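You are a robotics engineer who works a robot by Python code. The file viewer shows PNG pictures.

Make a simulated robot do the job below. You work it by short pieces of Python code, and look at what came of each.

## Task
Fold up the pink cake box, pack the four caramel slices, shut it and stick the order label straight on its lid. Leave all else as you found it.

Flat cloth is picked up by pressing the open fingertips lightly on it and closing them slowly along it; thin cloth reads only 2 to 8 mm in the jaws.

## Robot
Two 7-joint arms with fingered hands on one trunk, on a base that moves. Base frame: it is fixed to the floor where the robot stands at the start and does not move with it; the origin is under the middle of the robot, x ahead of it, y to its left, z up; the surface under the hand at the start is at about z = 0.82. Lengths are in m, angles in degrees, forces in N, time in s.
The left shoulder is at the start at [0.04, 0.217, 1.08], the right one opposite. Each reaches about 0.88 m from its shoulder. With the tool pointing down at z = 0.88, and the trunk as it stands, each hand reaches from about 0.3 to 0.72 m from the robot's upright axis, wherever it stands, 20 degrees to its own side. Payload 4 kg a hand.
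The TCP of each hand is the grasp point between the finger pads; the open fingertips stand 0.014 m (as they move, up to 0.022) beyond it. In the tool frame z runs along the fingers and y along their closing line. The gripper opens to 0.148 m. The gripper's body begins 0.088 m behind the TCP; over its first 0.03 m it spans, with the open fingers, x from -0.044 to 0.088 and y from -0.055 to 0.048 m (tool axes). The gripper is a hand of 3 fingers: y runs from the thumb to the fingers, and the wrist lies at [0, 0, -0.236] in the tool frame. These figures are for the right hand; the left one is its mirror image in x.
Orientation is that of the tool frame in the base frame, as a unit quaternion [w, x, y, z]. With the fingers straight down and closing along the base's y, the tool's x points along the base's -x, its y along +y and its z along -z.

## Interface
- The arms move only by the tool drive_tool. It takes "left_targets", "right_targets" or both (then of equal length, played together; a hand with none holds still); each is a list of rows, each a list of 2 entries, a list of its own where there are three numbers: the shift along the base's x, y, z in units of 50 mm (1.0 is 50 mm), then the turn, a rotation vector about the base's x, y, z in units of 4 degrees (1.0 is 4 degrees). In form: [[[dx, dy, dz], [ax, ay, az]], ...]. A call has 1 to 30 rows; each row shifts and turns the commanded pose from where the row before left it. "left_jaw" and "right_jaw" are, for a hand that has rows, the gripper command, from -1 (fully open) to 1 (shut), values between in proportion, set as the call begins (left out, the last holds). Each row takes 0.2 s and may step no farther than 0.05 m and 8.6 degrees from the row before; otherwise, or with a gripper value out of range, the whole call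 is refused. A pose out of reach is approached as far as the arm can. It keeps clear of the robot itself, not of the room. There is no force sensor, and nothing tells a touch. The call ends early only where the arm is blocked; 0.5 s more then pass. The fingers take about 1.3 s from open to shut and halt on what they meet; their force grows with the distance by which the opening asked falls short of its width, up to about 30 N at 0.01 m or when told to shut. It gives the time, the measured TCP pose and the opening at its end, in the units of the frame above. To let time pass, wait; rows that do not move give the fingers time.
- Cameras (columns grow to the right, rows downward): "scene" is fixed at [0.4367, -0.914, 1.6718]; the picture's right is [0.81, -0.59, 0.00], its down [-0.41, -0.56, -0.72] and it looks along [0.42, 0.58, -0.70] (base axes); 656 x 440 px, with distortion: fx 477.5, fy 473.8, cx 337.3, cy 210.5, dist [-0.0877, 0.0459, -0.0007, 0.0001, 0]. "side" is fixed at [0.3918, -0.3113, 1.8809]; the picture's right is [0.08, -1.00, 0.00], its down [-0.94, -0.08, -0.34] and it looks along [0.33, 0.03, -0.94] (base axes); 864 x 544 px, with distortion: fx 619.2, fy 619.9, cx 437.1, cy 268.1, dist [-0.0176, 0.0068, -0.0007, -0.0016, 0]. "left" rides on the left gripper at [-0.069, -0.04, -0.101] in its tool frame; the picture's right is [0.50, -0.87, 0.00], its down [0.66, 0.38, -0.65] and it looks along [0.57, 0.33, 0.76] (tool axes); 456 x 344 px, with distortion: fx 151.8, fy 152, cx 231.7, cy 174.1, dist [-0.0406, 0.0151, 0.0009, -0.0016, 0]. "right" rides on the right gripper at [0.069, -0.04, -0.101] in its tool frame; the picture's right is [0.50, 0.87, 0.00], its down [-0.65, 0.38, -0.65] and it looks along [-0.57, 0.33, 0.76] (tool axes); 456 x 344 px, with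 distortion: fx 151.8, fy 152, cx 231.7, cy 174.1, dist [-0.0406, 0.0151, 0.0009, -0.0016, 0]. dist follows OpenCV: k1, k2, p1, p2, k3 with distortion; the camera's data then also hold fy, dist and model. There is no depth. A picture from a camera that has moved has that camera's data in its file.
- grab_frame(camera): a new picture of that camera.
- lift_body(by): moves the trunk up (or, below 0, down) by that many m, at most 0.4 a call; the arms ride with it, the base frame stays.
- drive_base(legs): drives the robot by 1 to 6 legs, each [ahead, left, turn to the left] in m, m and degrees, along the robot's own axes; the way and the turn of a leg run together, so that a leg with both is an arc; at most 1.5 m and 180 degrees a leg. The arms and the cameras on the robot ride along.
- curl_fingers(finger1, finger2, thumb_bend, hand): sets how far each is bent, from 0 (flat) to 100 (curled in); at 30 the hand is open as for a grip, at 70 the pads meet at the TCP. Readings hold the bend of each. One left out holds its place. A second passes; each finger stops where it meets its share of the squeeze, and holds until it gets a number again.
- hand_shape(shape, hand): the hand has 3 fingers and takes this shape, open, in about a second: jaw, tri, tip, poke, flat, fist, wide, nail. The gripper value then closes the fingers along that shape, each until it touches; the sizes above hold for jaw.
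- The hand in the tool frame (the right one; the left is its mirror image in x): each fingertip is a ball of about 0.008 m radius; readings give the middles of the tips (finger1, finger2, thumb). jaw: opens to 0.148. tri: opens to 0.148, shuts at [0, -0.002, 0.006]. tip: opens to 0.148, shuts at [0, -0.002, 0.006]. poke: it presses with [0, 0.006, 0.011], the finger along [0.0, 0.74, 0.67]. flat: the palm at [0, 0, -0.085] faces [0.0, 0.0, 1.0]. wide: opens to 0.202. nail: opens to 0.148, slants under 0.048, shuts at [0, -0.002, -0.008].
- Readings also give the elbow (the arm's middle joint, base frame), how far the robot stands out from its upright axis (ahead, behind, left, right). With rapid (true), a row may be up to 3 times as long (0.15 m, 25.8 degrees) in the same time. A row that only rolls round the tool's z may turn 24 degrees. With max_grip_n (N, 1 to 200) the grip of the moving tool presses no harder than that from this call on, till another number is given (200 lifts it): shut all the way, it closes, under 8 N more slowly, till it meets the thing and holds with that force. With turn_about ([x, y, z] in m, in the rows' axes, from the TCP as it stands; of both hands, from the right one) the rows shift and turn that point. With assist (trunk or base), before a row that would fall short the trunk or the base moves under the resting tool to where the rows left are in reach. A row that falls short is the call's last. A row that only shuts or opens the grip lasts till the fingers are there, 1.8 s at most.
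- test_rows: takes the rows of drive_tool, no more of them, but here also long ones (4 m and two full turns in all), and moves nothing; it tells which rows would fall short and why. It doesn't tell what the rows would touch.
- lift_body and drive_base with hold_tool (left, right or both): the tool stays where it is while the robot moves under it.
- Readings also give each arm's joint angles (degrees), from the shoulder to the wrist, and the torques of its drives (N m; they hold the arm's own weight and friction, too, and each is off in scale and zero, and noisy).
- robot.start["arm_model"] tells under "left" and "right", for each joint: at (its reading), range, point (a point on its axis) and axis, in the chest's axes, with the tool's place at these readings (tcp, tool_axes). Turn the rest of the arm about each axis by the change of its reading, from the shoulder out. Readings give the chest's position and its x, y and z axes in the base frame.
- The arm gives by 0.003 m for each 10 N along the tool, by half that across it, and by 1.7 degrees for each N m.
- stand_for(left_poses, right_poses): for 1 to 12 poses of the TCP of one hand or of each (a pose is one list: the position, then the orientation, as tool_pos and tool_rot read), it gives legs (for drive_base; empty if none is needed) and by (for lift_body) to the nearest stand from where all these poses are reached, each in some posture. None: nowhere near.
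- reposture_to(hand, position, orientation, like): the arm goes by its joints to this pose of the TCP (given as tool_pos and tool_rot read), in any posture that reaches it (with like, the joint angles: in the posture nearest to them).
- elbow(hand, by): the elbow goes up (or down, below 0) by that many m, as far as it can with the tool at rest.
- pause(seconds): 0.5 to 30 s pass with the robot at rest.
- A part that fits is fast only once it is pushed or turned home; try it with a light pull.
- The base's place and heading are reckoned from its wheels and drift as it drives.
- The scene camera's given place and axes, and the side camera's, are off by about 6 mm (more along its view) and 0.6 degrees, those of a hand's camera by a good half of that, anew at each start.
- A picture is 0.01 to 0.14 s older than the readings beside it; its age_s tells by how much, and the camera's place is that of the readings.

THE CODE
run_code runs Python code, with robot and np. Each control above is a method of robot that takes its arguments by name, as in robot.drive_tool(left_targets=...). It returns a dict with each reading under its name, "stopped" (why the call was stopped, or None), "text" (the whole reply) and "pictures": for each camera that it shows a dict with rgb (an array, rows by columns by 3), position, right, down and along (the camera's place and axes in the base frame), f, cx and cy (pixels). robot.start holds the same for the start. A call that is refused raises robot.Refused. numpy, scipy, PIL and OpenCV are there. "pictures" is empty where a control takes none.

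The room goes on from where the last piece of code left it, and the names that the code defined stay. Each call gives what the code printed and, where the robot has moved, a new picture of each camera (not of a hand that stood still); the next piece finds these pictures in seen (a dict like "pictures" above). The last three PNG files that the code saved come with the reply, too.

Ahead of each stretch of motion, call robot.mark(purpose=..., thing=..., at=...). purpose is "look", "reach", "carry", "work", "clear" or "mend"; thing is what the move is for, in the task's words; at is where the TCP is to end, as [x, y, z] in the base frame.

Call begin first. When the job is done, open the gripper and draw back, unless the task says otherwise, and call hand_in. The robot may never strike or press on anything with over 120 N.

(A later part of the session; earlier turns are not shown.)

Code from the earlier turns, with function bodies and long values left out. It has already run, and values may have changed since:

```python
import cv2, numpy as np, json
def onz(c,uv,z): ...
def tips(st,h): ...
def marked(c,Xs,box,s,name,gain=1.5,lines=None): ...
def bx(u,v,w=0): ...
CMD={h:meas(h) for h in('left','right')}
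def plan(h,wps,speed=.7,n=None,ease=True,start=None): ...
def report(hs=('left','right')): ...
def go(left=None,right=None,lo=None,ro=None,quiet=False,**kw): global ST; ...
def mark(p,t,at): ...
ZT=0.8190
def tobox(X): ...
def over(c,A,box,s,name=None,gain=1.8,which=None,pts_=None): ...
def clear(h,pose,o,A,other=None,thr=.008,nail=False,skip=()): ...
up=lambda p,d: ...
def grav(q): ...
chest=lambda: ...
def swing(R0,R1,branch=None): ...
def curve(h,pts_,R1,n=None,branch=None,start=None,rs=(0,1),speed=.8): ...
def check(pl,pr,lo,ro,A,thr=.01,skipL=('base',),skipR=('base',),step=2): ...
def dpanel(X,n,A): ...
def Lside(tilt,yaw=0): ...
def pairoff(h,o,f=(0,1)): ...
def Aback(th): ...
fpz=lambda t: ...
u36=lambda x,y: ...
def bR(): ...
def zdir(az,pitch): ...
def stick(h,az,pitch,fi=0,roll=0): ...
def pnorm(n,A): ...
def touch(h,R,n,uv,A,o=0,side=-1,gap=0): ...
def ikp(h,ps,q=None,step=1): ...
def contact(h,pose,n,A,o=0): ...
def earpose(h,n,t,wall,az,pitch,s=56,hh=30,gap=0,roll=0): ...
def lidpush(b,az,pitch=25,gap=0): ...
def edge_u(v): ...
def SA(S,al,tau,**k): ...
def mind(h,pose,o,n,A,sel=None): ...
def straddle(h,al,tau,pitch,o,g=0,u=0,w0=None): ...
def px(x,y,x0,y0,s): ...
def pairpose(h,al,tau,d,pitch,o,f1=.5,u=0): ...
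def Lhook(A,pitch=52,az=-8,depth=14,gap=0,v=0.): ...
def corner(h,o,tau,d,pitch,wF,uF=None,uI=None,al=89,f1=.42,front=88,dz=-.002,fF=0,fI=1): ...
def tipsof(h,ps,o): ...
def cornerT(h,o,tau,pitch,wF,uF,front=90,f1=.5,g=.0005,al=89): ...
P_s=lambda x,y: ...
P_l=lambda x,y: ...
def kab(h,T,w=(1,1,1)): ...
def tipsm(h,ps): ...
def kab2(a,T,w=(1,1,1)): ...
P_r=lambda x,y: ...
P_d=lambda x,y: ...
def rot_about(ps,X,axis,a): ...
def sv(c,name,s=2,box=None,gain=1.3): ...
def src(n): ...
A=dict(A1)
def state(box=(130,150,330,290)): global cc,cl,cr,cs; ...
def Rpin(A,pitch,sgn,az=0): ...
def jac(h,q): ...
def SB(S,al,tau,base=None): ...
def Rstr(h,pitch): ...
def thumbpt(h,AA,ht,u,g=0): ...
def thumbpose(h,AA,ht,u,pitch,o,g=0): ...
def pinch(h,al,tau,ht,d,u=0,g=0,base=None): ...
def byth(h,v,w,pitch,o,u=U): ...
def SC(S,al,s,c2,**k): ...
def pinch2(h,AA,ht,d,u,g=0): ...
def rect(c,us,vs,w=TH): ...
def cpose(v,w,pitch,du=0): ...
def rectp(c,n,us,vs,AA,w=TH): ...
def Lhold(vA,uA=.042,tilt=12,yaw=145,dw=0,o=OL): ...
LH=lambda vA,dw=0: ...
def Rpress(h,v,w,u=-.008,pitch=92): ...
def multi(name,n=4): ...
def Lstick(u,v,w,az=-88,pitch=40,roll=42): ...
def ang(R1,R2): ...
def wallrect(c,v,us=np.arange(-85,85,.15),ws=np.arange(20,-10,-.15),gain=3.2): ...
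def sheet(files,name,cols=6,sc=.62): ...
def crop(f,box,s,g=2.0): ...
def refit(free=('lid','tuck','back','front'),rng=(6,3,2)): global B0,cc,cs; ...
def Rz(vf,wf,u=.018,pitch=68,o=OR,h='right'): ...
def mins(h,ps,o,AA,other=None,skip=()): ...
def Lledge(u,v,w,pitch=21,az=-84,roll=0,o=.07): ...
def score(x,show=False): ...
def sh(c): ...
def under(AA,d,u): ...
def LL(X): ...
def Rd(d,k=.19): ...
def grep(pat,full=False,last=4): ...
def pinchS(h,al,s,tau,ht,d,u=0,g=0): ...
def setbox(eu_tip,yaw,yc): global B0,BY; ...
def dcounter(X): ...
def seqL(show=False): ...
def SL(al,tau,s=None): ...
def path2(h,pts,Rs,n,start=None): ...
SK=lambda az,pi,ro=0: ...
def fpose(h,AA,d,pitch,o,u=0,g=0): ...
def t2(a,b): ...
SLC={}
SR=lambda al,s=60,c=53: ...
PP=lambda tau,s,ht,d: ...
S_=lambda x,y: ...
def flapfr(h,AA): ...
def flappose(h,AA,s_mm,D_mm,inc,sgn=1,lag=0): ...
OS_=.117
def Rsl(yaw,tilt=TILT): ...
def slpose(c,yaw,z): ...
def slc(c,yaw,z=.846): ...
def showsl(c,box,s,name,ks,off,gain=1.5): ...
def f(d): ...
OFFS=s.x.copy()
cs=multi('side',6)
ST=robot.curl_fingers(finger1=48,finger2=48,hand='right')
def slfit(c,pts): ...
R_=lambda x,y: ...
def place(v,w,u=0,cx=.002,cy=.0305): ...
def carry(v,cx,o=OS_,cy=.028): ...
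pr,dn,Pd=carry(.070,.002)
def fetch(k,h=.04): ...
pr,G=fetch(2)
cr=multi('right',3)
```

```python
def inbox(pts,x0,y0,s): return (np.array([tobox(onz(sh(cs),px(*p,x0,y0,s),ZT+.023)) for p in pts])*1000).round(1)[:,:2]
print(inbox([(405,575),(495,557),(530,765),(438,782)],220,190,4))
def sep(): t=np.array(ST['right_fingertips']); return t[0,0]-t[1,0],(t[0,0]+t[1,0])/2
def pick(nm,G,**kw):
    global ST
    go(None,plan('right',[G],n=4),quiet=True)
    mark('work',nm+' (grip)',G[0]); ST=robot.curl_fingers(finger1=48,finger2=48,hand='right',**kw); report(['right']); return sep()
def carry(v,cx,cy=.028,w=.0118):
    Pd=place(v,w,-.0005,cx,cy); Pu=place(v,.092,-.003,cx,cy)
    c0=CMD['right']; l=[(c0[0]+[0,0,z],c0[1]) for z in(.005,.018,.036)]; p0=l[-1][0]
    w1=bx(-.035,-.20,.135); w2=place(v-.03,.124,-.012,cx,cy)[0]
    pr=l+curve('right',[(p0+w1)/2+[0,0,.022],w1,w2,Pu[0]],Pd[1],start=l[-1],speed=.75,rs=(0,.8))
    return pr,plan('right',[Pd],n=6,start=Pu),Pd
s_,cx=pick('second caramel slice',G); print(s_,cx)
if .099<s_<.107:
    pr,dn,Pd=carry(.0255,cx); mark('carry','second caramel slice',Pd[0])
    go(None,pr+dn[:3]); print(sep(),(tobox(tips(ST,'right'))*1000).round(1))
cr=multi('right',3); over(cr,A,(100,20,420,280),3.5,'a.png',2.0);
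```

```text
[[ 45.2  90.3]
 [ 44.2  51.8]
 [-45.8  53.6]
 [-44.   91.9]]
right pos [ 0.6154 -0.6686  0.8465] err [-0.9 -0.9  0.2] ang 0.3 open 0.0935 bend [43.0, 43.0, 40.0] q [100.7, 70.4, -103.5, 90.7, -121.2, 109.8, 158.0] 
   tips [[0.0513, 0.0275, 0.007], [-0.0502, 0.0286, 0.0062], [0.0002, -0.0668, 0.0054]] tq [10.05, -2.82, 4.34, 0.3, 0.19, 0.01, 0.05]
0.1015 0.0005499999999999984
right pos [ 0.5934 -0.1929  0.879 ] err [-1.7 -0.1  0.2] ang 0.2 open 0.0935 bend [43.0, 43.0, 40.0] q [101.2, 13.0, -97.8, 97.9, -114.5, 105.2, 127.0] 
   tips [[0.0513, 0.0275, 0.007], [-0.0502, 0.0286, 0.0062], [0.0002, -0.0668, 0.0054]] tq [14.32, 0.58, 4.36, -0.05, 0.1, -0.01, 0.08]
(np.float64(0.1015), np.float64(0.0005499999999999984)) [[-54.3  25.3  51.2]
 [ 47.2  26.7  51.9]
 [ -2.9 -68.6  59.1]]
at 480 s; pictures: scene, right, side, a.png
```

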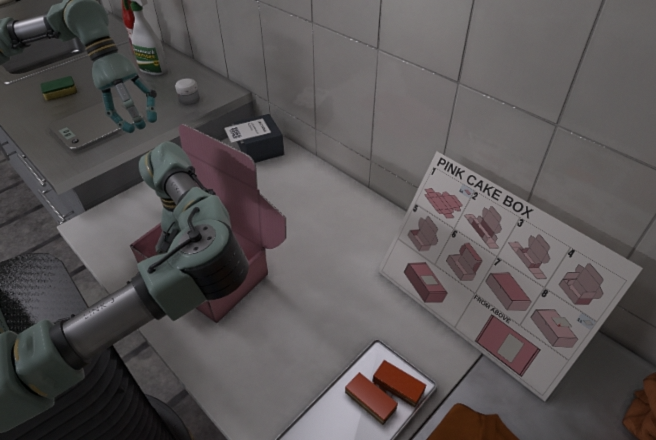

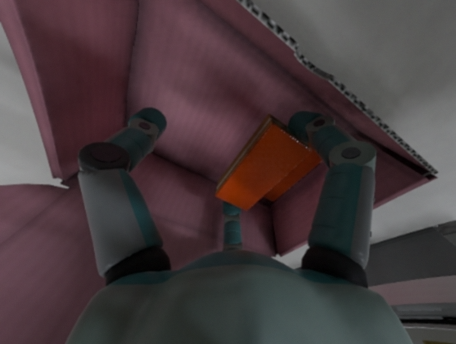

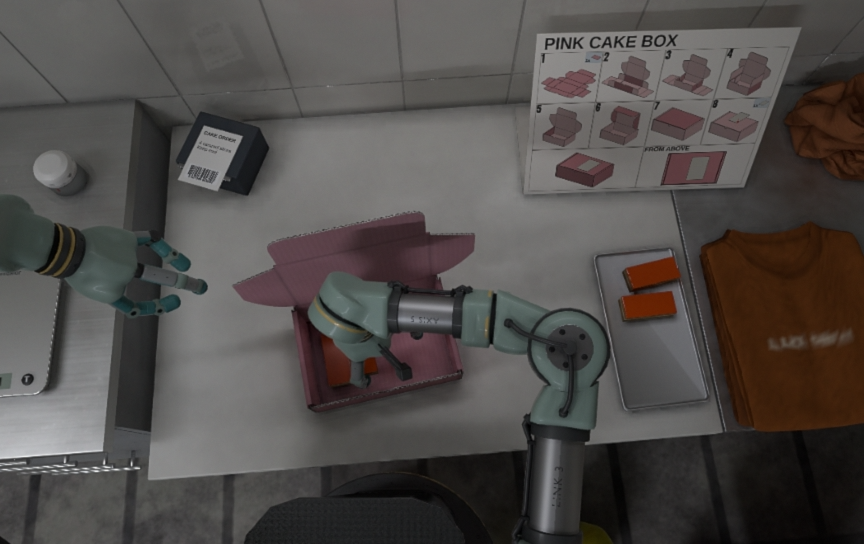

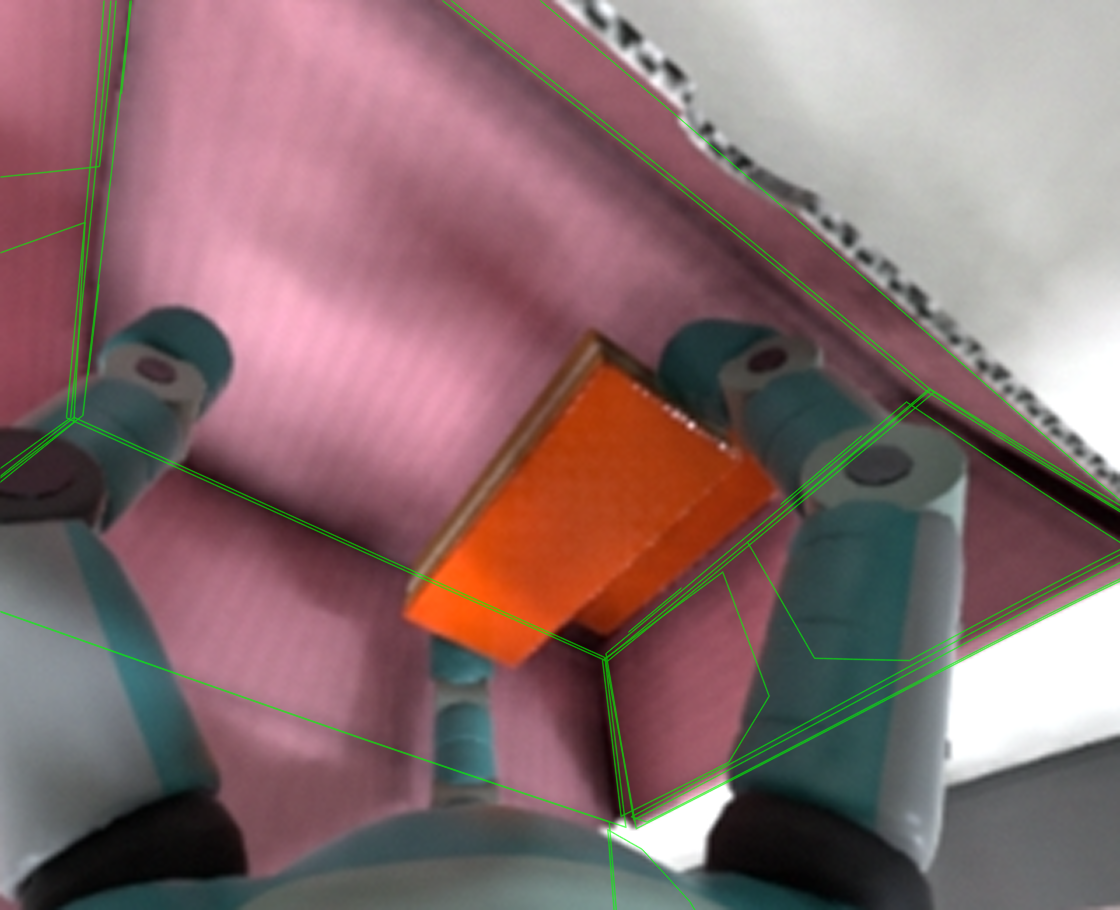

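```python
go(None,plan('right',[Pd],n=4)); print((tobox(tips(ST,'right'))*1000).round(1))
mark('clear','second caramel slice',Pd[0]+[0,0,.1])
go(None,[Pd]*2,ro=.116); print(sep())
if sep()[0]>.1055:
    pr,G=fetch(3); mark('reach','third caramel slice',G[0]); go(None,pr,ro=OS_+.002)
    cr=multi('right',3); showsl(cr,(120,40,400,280),4,'a.png',(3,4),OFFS)
    refit(free=('lid','tuck','back')); over(sh(cs),A,(220,190,500,430),4,'b.png',1.8);
```

```text
right pos [ 0.5945 -0.1927  0.8433] err [-1.8 -0.3  4.6] ang 0.3 open 0.0934 bend [43.0, 43.0, 40.0] q [97.3, 12.9, -99.3, 98.0, -117.2, 102.2, 128.9] 
   tips [[0.0515, 0.0285, 0.006], [-0.0502, 0.0286, 0.0062], [0.0002, -0.0668, 0.0054]] tq [12.88, 0.07, 3.44, 0.15, 0.09, -0.08, 0.04]
[[-53.3  26.2  16.5]
 [ 48.4  26.6  16.2]
 [ -1.8 -68.7  23.2]]
right pos [ 0.5938 -0.1928  0.8408] err [-2.5 -0.4  2.1] ang 0.4 open 0.117 bend [39.0, 39.0, 39.0] q [97.1, 12.9, -99.5, 98.1, -117.4, 102.2, 129.1] 
   tips [[0.0572, 0.0313, 0.0065], [-0.0573, 0.0314, 0.0063], [-0.001, -0.0677, 0.0059]] tq [14.65, -0.2, 4.16, 0.19, 0.14, 0.02, 0.06]
(np.float64(0.11449999999999999), np.float64(-4.999999999999796e-05))
right pos [ 0.6791 -0.657   0.8881] err [ 0.2 -1.5  1.8] ang 0.1 open 0.119 bend [38.0, 38.0, 38.0] q [104.4, 59.2, -105.3, 73.7, -119.4, 114.1, 149.9] 
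   tips [[0.0586, 0.0331, 0.0061], [-0.0584, 0.0339, 0.0063], [-0.001, -0.0677, 0.0059]] tq [12.46, -3.6, 3.98, 0.28, 0.15, 0.06, 0.1]
fit 774 rms 0.77 [ 0.5937 -0.1942 18.0432 -1.9307  1.0941 86.3413] ('lid', 'tuck', 'back')
at 489 s; pictures: scene, right, side, a.png, b.png
```

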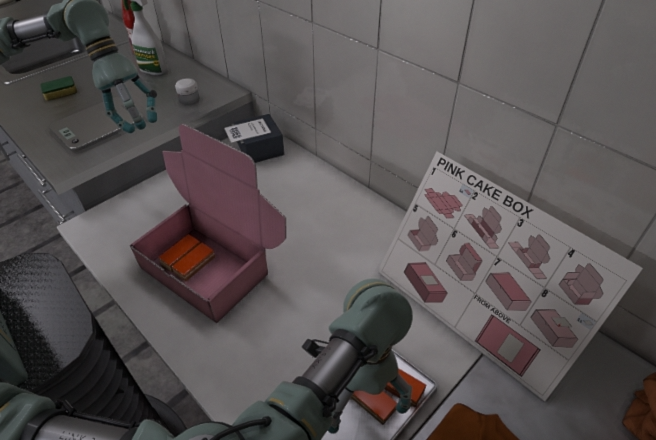

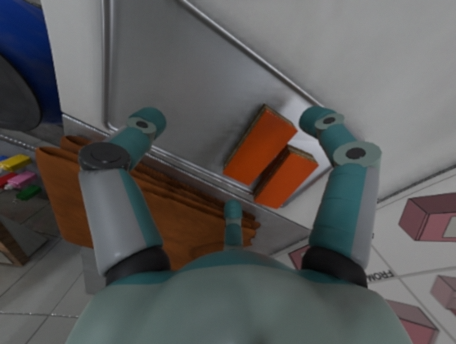

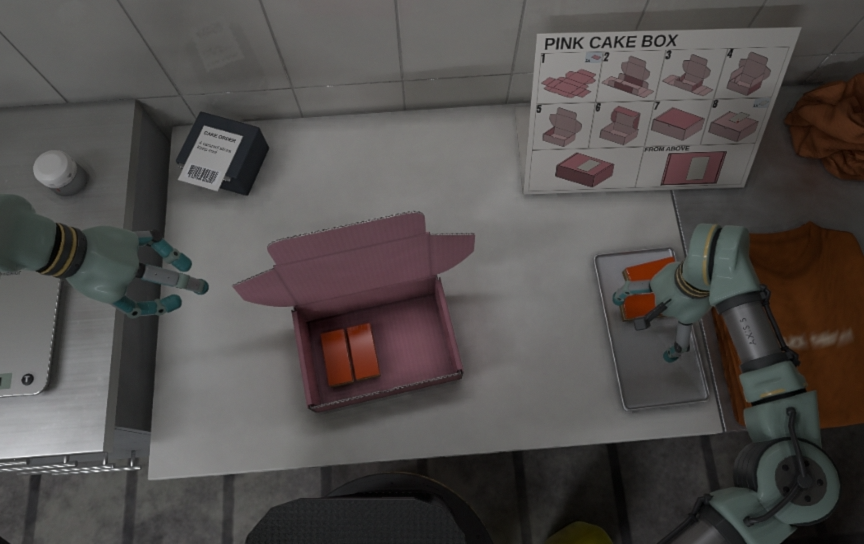

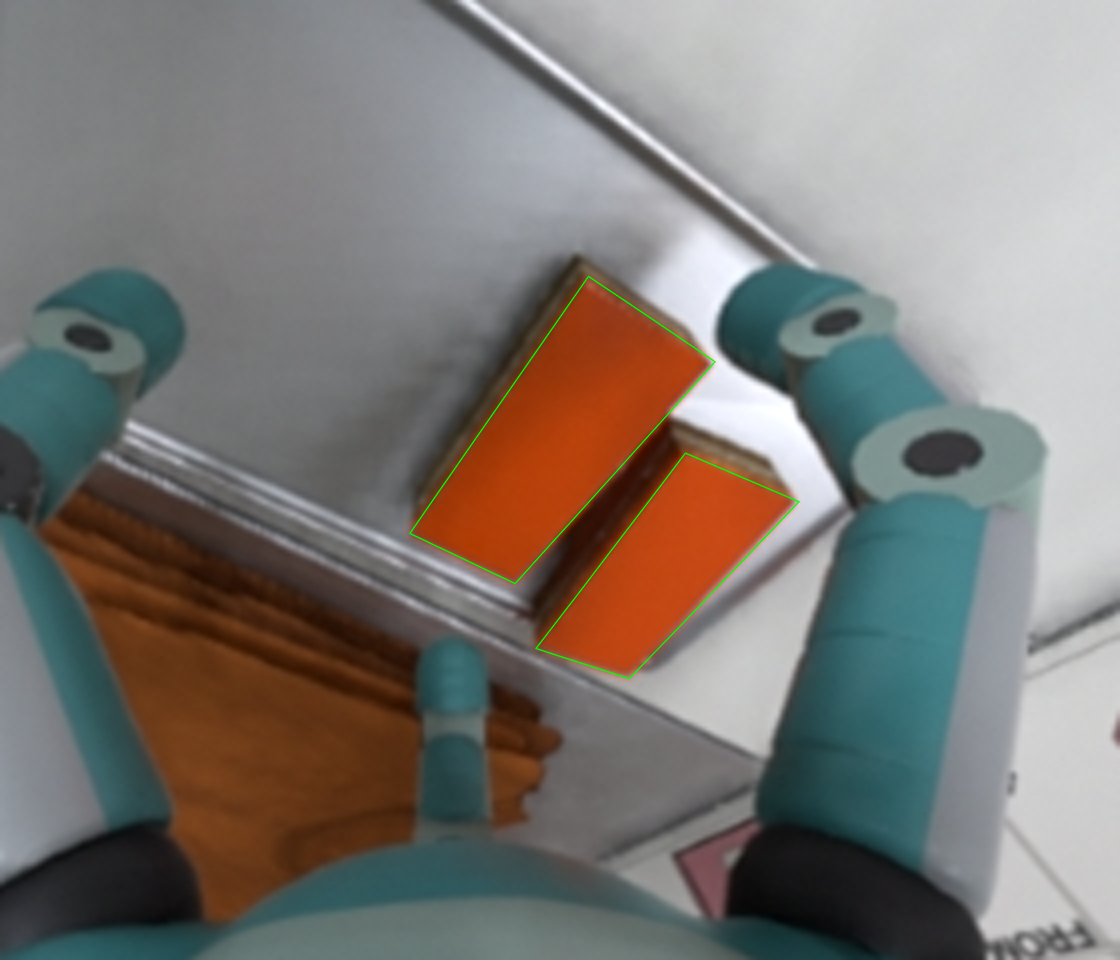

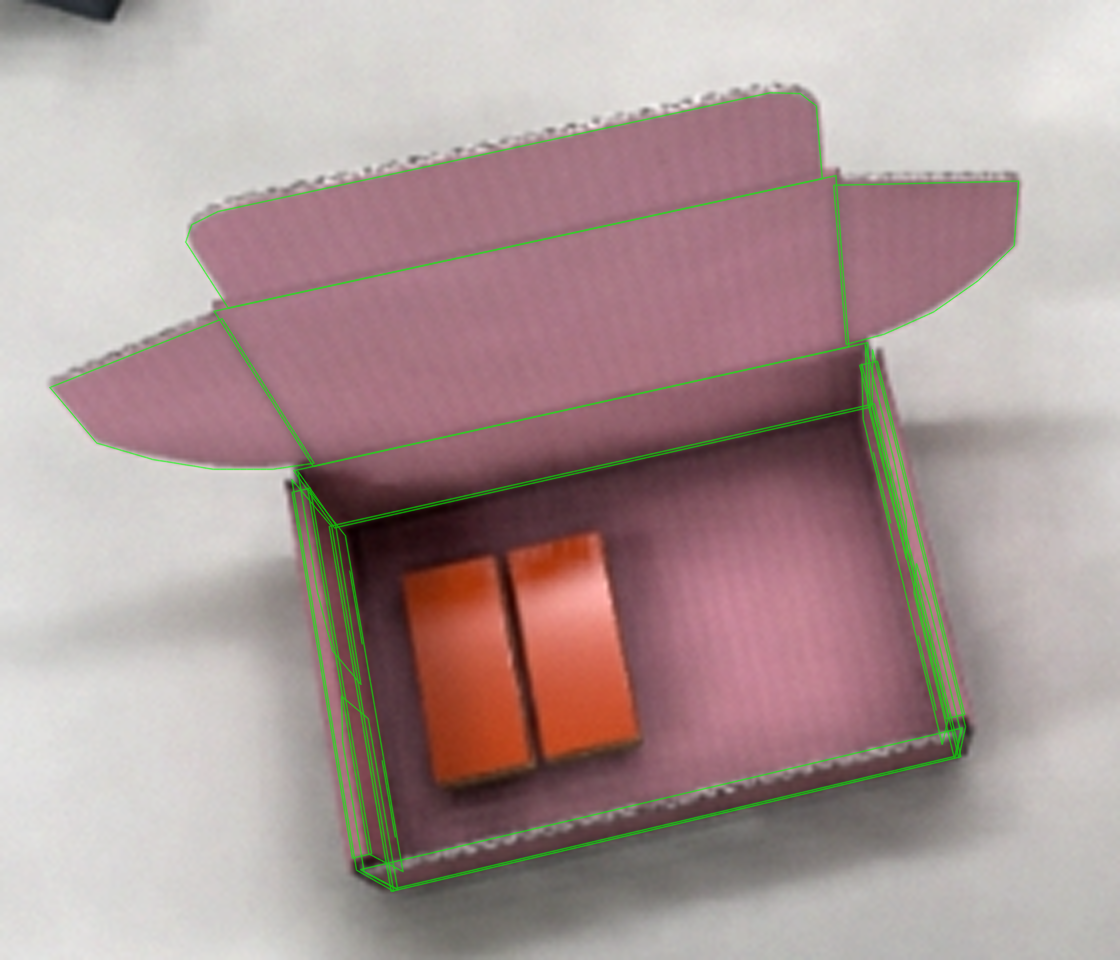

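```python
s_,cx=pick('third caramel slice',G,thumb_bend=67); print(s_,cx)
if .099<s_<.107:
    ot=2*abs(ST['right_fingertips'][2][1])-.016; pr,dn,Pd=carry(-.019,cx,w=.0128)
    print(ot,[clear('right',p,[.107,.107,ot],A,None,thr=.008,skip=('base',)) for p in (pr+dn)[-12:]])
    if ot<.025:
        mark('carry','third caramel slice',Pd[0]); go(None,pr+dn[:3]); print(sep(),(tobox(tips(ST,'right'))*1000).round(1))
cr=multi('right',3); over(cr,A,(100,20,420,280),3.5,'a.png',2.0);
```

```text
right pos [ 0.6789 -0.6554  0.8476] err [-0.   0.1  1.3] ang 0.1 open 0.0743 bend [43.0, 42.0, 53.0] q [98.8, 59.8, -103.4, 74.7, -118.6, 108.6, 153.3] 
   tips [[0.0513, 0.0278, 0.0067], [-0.0522, 0.0283, 0.0069], [-0.0001, -0.0458, 0.0076]] tq [11.92, -2.32, 4.05, 0.31, 0.15, 0.07, 0.05]
0.10350000000000001 -0.0004500000000000025
0.0756 ['', '', '', '', '', '', '', 'stripR:f2m 7,f2d 7 | inR:f2m 7,f2d 7', 'front:f0m 6 | sideR:f2m 8 | stripR:f2m 1,f2d 8 | inR:f2m 0,f2d 5', 'front:f0m 6 | earFR:f2m 7 | sideR:f2m 7 | stripR:f2p 4,f2m -0 | inR:f2p 4,f2m -1,f2d 5', 'front:f0m 6 | earFR:f2m 6 | sideR:f2p 4,f2m 6 | stripR:f2p -4,f2m 2 | inR:f2p -4,f2m -2,f2d 5', 'front:f0m 7 | earFR:f2p 6,f2m 6 | earBR:f2p 8 | sideR:f2p 4,f2m 6 | stripR:f2p 1 | inR:f2p -4,f2m -2,f2d 5 | table:f0d 4,f1d 4']
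at 491 s; pictures: scene, right, side, a.png
```

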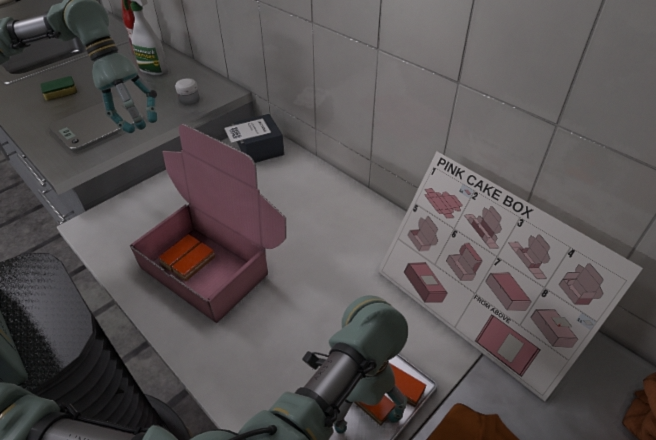

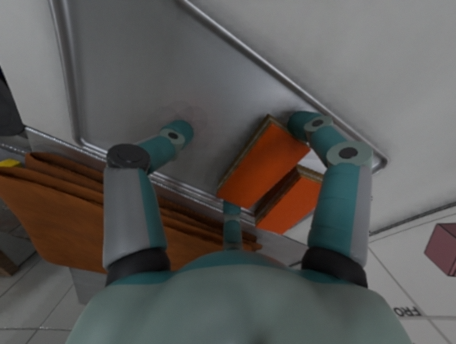

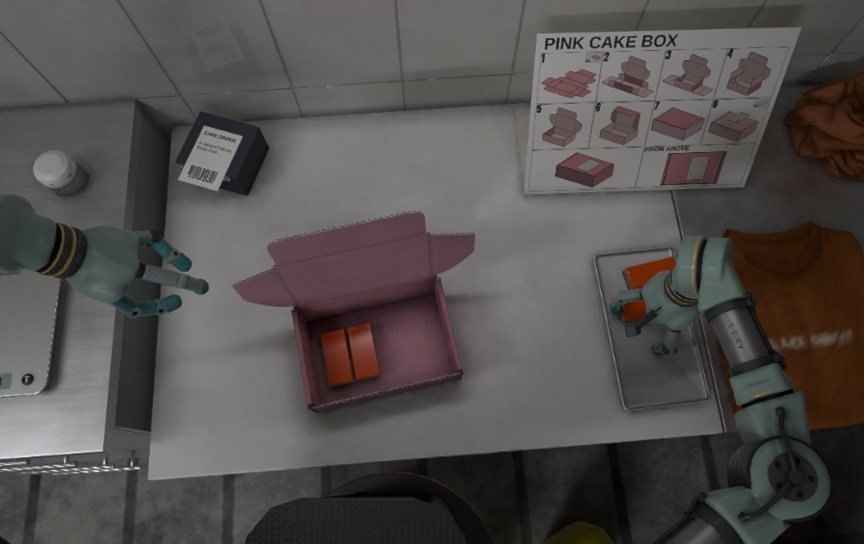

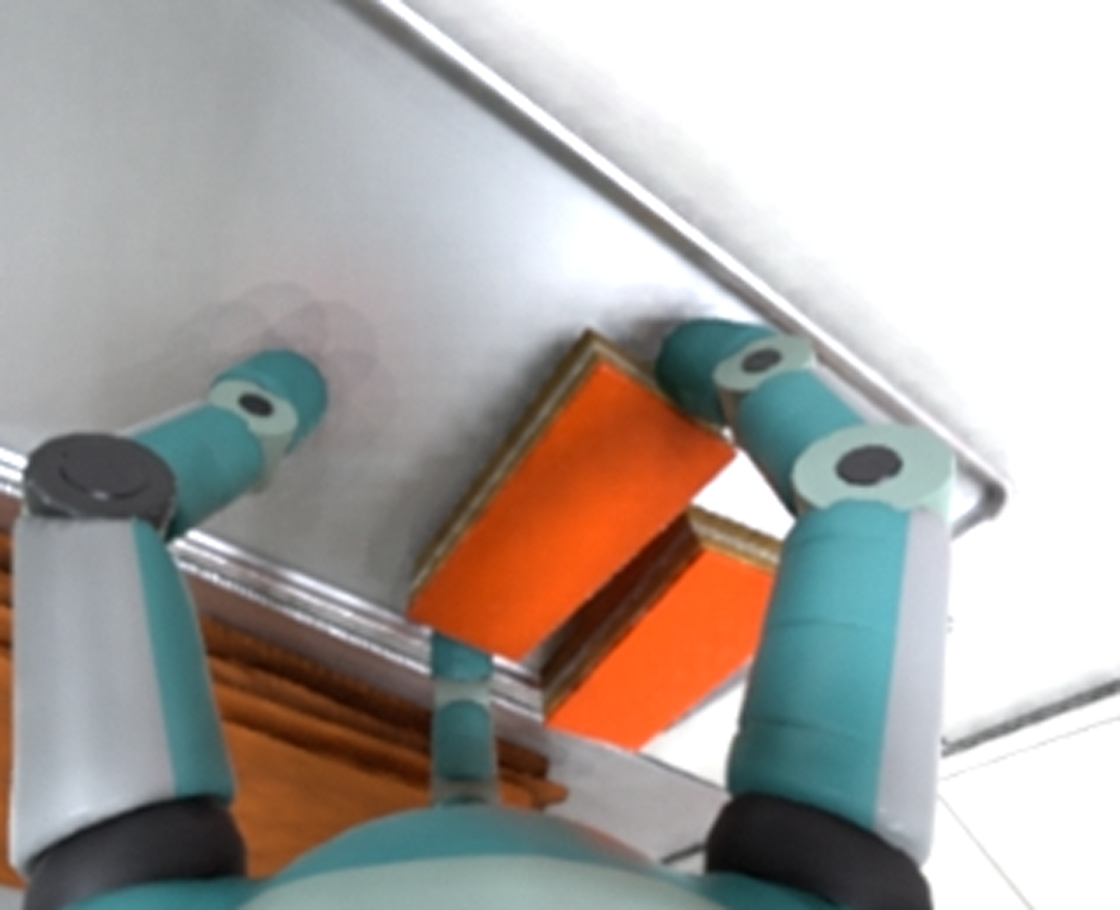

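```python
ST=robot.curl_fingers(thumb_bend=67,hand='right'); report(['right']); print(sep(),ST['stopped'])
ot=2*abs(ST['right_fingertips'][2][1])-.016; pr,dn,Pd=carry(-.019,sep()[1],w=.0128)
print(ot,[clear('right',p,[.107,.107,ot],A,None,thr=.008,skip=('base',)) for p in (pr+dn)[-5:]])
```

```text
right pos [ 0.679  -0.6553  0.8477] err [0.1 0.2 1.4] ang 0.1 open 0.0616 bend [43.0, 42.0, 62.0] q [98.8, 59.8, -103.4, 74.7, -118.5, 108.6, 153.3] 
   tips [[0.0513, 0.0278, 0.0067], [-0.0522, 0.0283, 0.0069], [0.0007, -0.0292, 0.0084]] tq [12.27, -2.22, 4.18, 0.13, 0.18, 0.03, 0.07]
(np.float64(0.10350000000000001), np.float64(-0.0004500000000000025)) None
0.0424 ['', 'front:f0m 6', 'front:f0m 6 | stripR:f2p 8 | inR:f2p 8', 'front:f0m 6 | stripR:f2p 6 | inR:f2p 5', 'front:f0m 7 | inR:f2p 5 | table:f0d 4,f1d 4']
at 492 s; pictures: scene, right, side
```

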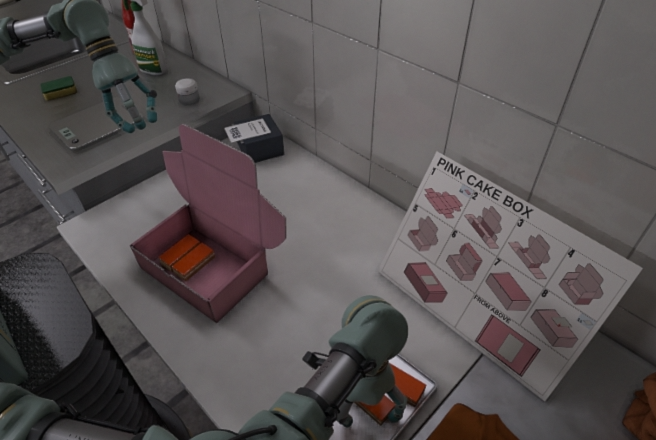

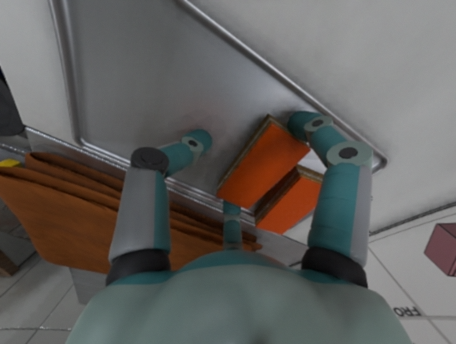

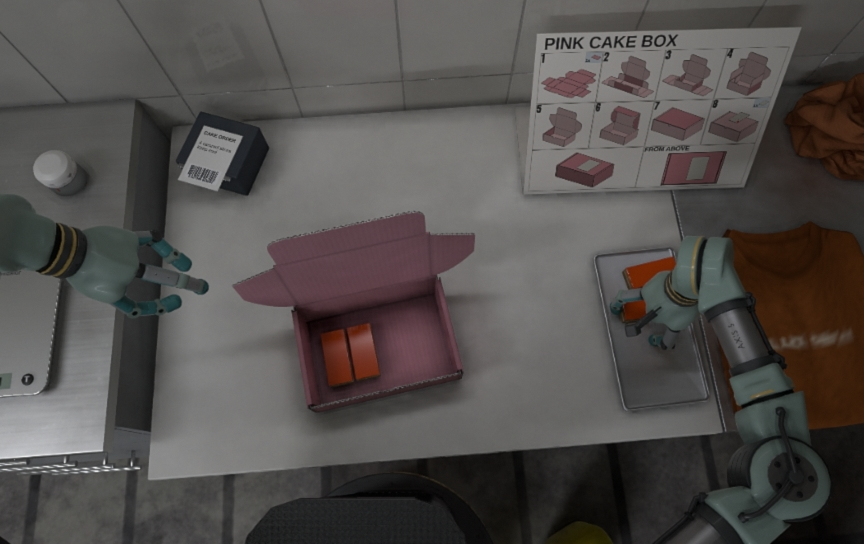

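```python
mark('carry','third caramel slice',Pd[0]); go(None,pr+dn[:2]); print(sep(),(tobox(tips(ST,'right'))*1000).round(1))
cr=multi('right',3); over(cr,A,(100,20,420,280),3.5,'a.png',2.0);
```

```text
right pos [ 0.6066 -0.2341  0.8977] err [-0.9  1.7  1.9] ang 0.3 open 0.0614 bend [43.0, 42.0, 62.0] q [103.4, 19.1, -97.9, 99.8, -113.7, 106.6, 122.4] 
   tips [[0.0513, 0.0278, 0.0067], [-0.0522, 0.0283, 0.0069], [0.0007, -0.0292, 0.0084]] tq [14.15, 0.01, 4.45, -0.25, 0.1, -0.04, 0.09]
(np.float64(0.10350000000000001), np.float64(-0.0004500000000000025)) [[-54.3 -17.2  70.3]
 [ 49.2 -17.   69.8]
 [ -3.9 -74.3  72.3]]
at 497 s; pictures: scene, right, side, a.png
```

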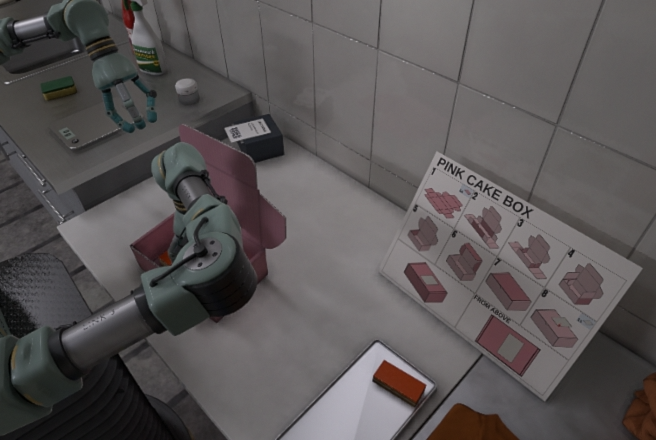

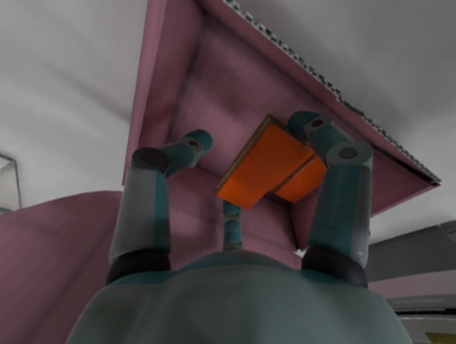

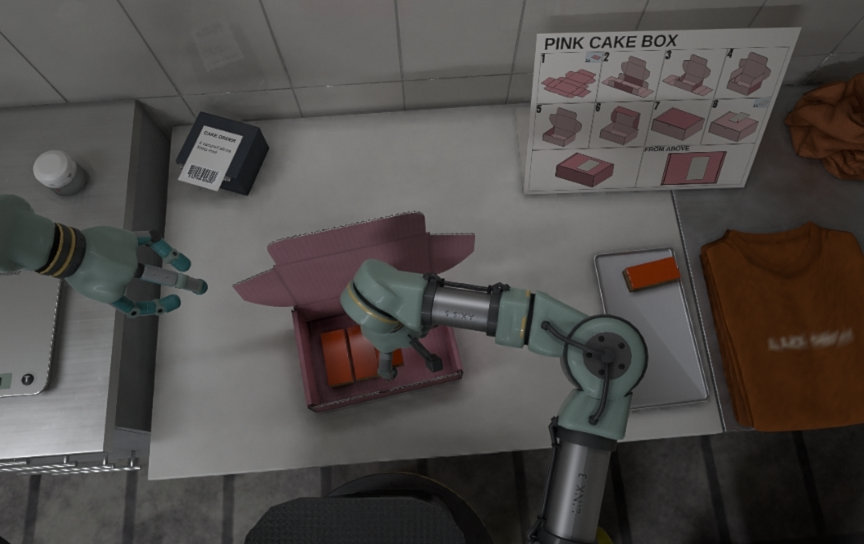

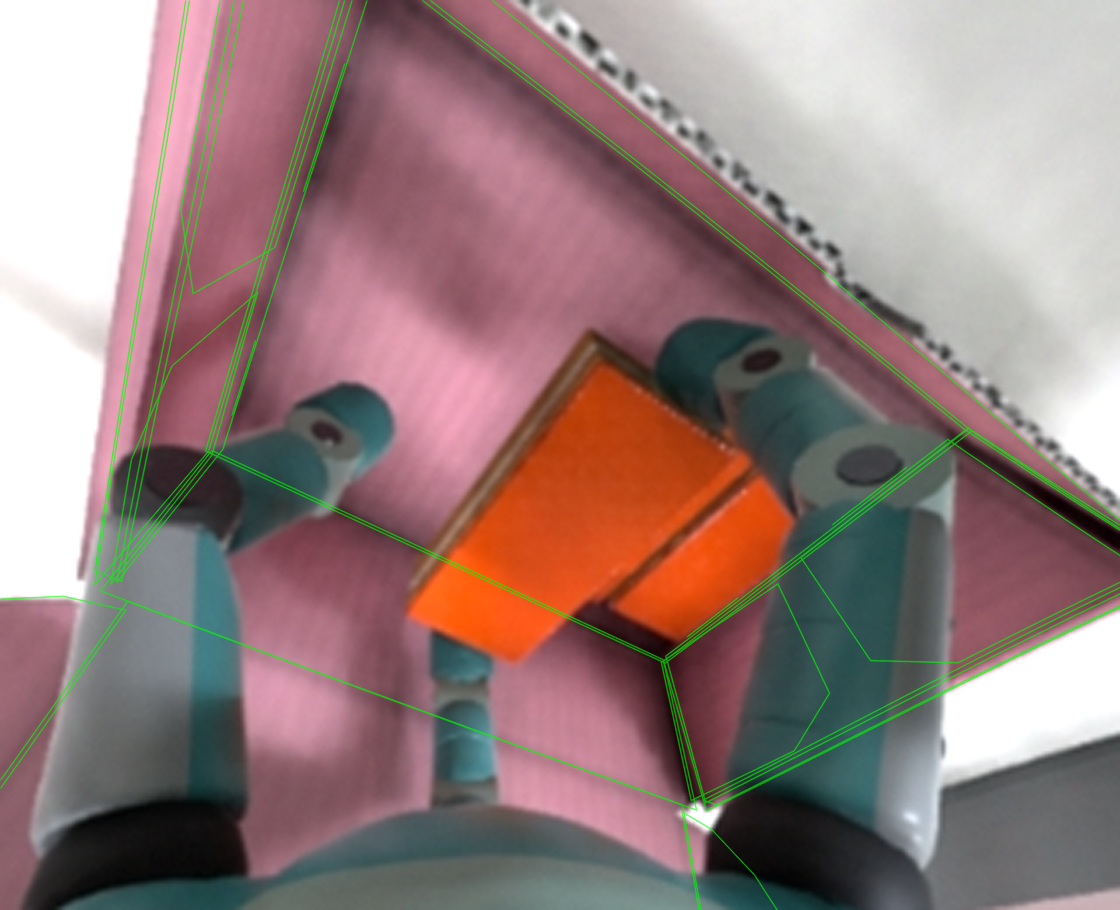

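```python
Pd=up(Pd,[0,-.001,0]); go(None,plan('right',[Pd],n=5)); print((tobox(tips(ST,'right'))*1000).round(1))
mark('clear','third caramel slice',Pd[0]+[0,0,.1])
ST=robot.curl_fingers(finger1=38,finger2=38,hand='right'); report(['right']); print(sep())
if sep()[0]>.108:
    c,yaw=SLC[4]; pr,G=fetch(4)
    go(None,pr[:4],quiet=True); mark('reach','fourth caramel slice',G[0]); go(None,pr[4:],ro=OS_)
    cr=multi('right',4); showsl(cr,(160,60,380,260),5,'a.png',(4,),OFFS)
    refit(free=('lid','tuck','back')); over(sh(cs),A,(220,190,500,430),4,'b.png',1.8);
```

```text
right pos [ 0.607  -0.2348  0.8446] err [-2.5  1.4  4.9] ang 0.3 open 0.0616 bend [43.0, 43.0, 62.0] q [97.6, 19.1, -99.9, 100.5, -117.7, 102.3, 125.5] 
   tips [[0.0513, 0.0278, 0.0067], [-0.0504, 0.0276, 0.007], [0.0007, -0.0292, 0.0084]] tq [13.11, -0.61, 3.57, 0.03, 0.02, -0.09, 0.01]
[[-54.1 -17.9  17.1]
 [ 47.6 -18.5  16.8]
 [ -3.7 -75.1  19.1]]
right pos [ 0.6078 -0.2384  0.8399] err [-1.7 -2.2  0.2] ang 0.3 open 0.0604 bend [38.0, 38.0, 67.0] q [97.4, 19.4, -100.1, 100.6, -117.9, 102.2, 125.4] 
   tips [[0.0579, 0.0339, 0.0058], [-0.0573, 0.0336, 0.0062], [0.0002, -0.0145, 0.006]] tq [14.49, 0.01, 4.15, -0.02, 0.18, -0.01, 0.01]
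(np.float64(0.1152), np.float64(0.00030000000000000165))
right pos [ 0.7372 -0.6711  0.8858] err [-2.4 -2.5 -0.5] ang 0.1 open 0.1153 bend [39.0, 39.0, 40.0] q [101.4, 48.0, -105.8, 49.7, -118.0, 113.9, 129.2] 
   tips [[0.0566, 0.0332, 0.006], [-0.0571, 0.033, 0.0061], [0.0003, -0.0675, 0.006]] tq [14.35, -1.92, 3.11, 0.1, 0.1, 0.03, 0.1]
fit 774 rms 0.77 [ 0.5937 -0.1943 18.0433 -1.8684  0.9761 86.3071] ('lid', 'tuck', 'back')
at 506 s; pictures: scene, right, side, a.png, b.png
```

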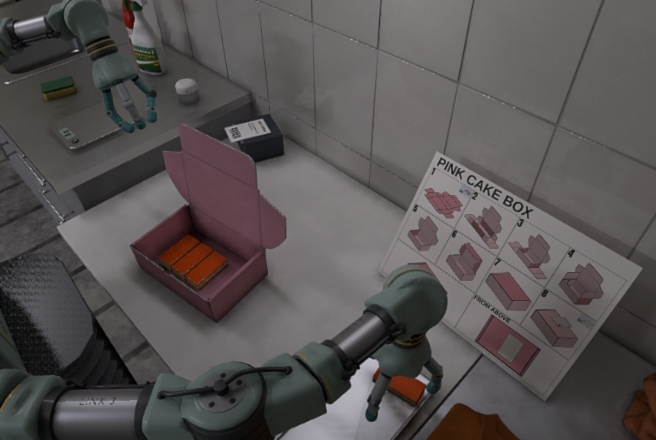

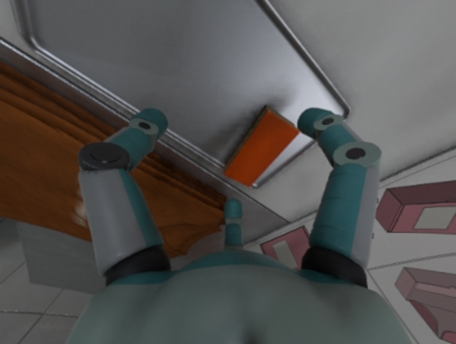

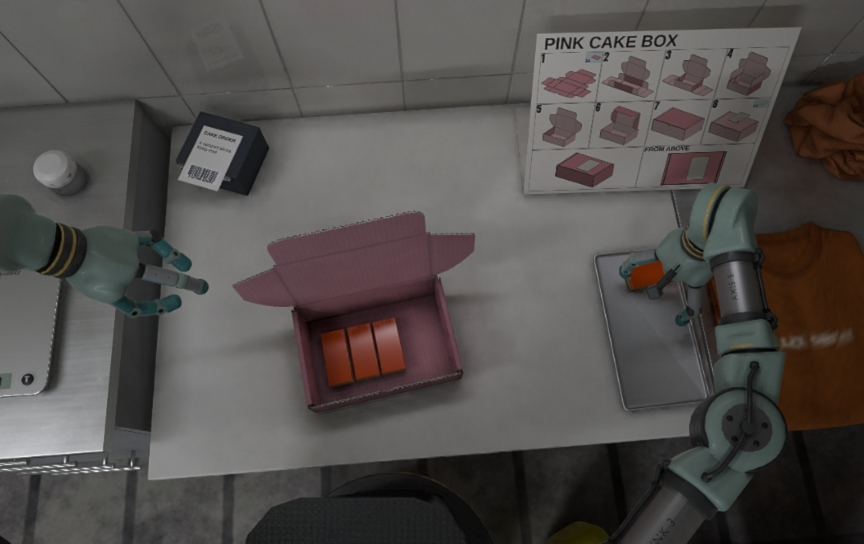

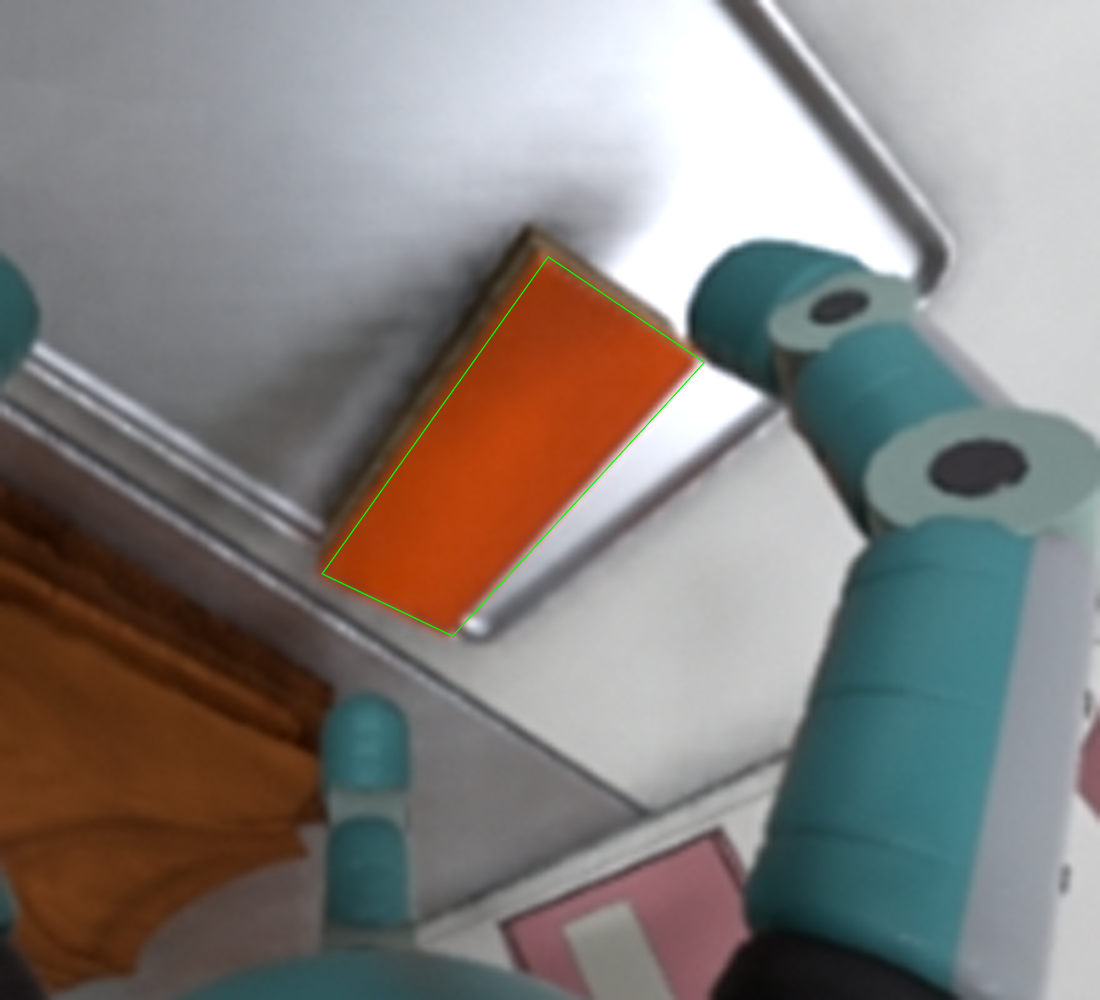

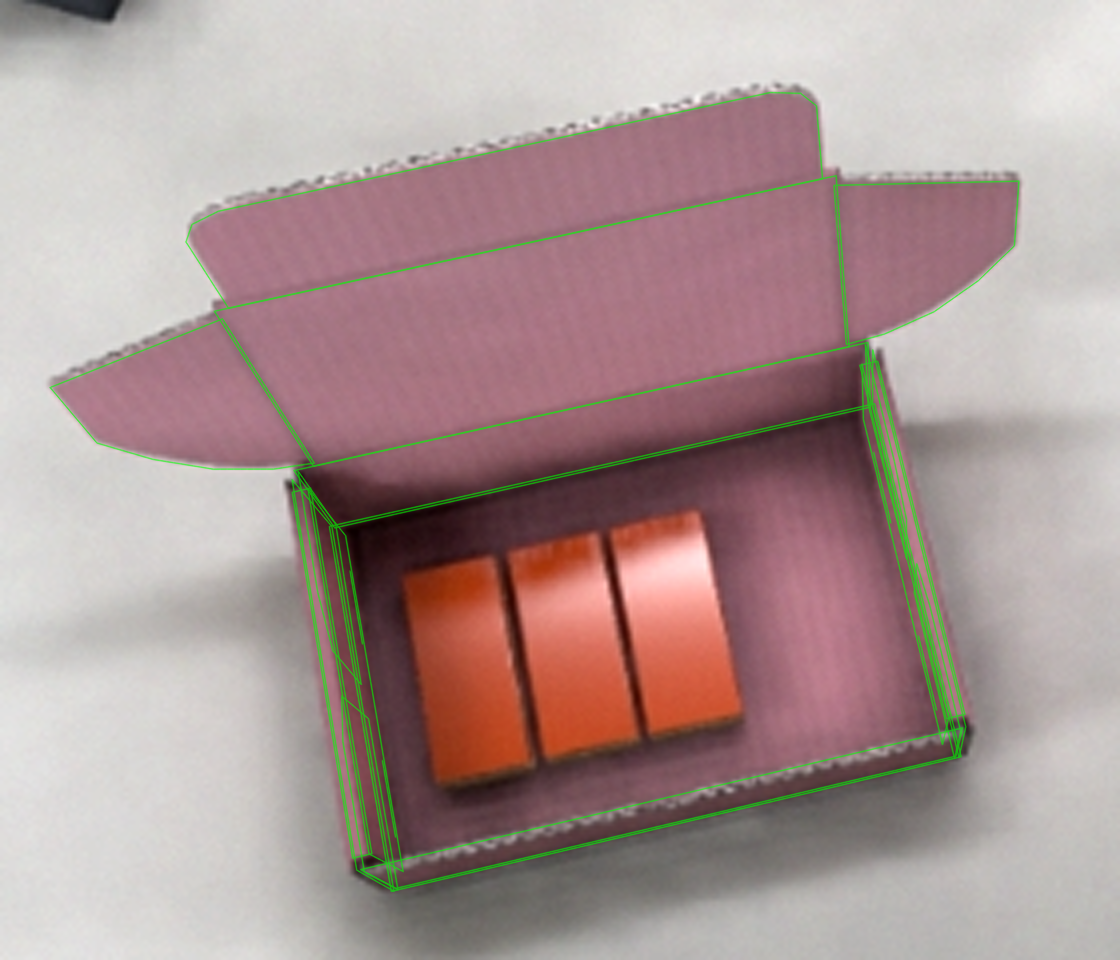

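```python
print(inbox([(610,528),(700,510),(741,715),(648,733)],220,190,4))
G=(G[0]+[.0005,.0015,.0012],G[1])
s_,cx=pick('fourth caramel slice',G); print(s_,cx,tips(ST,'right').round(4))
if .099<s_<.107:
    pr,dn,Pd=carry(-.0645,cx,w=.0145)
    cl_=[clear('right',p,[.107,.107,.118],A,None,thr=.008,skip=('base',)) for p in (pr+dn)]; print(cl_)
    mark('carry','fourth caramel slice',Pd[0]); go(None,pr+dn[:2]); print(sep(),(tobox(tips(ST,'right'))*1000).round(1))
cr=multi('right',3); over(cr,A,(60,20,420,280),3,'a.png',2.0);
```

```text
[[ 45.5   1.9]
 [ 44.4 -37.1]
 [-45.4 -35.5]
 [-43.9   3.7]]
right pos [ 0.7391 -0.6685  0.8476] err [-1.  -1.4  0.1] ang 0.2 open 0.0915 bend [43.0, 42.0, 40.0] q [96.5, 48.3, -103.7, 50.4, -117.1, 109.1, 132.3] 
   tips [[0.0495, 0.0275, 0.0075], [-0.0517, 0.0292, 0.0063], [0.0003, -0.0675, 0.006]] tq [14.36, -1.54, 2.92, 0.24, 0.15, 0.02, 0.09]
0.10120000000000001 -0.0011000000000000003 [[ 0.7489 -0.613   0.8381]
 [ 0.7827 -0.7085  0.8395]
 [ 0.6748 -0.6897  0.8463]]
['', '', '', '', '', '', '', '', '', '', '', '', '', '', '', '', '', '', '', '', '', '', '', 'front:f0m 5', 'front:f0m 5', 'front:f0m 6', 'front:f0m 6 | table:f0d 6,f1d 6']
right pos [ 0.6192 -0.2803  0.8978] err [-1.8 -1.   1.5] ang 0.1 open 0.0915 bend [43.0, 42.0, 40.0] q [103.8, 25.3, -99.5, 101.5, -114.1, 106.2, 117.6] 
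   tips [[0.0497, 0.0275, 0.0079], [-0.0517, 0.0292, 0.0063], [0.0003, -0.0675, 0.006]] tq [14.11, -0.12, 4.08, -0.28, 0.08, -0.04, -0.03]
(np.float64(0.1014), np.float64(-0.0010000000000000009)) [[ -55.1  -65.5   69.1]
 [  46.3  -63.7   70.5]
 [  -5.6 -160.1   77.5]]
at 514 s; pictures: scene, right, side, a.png
```

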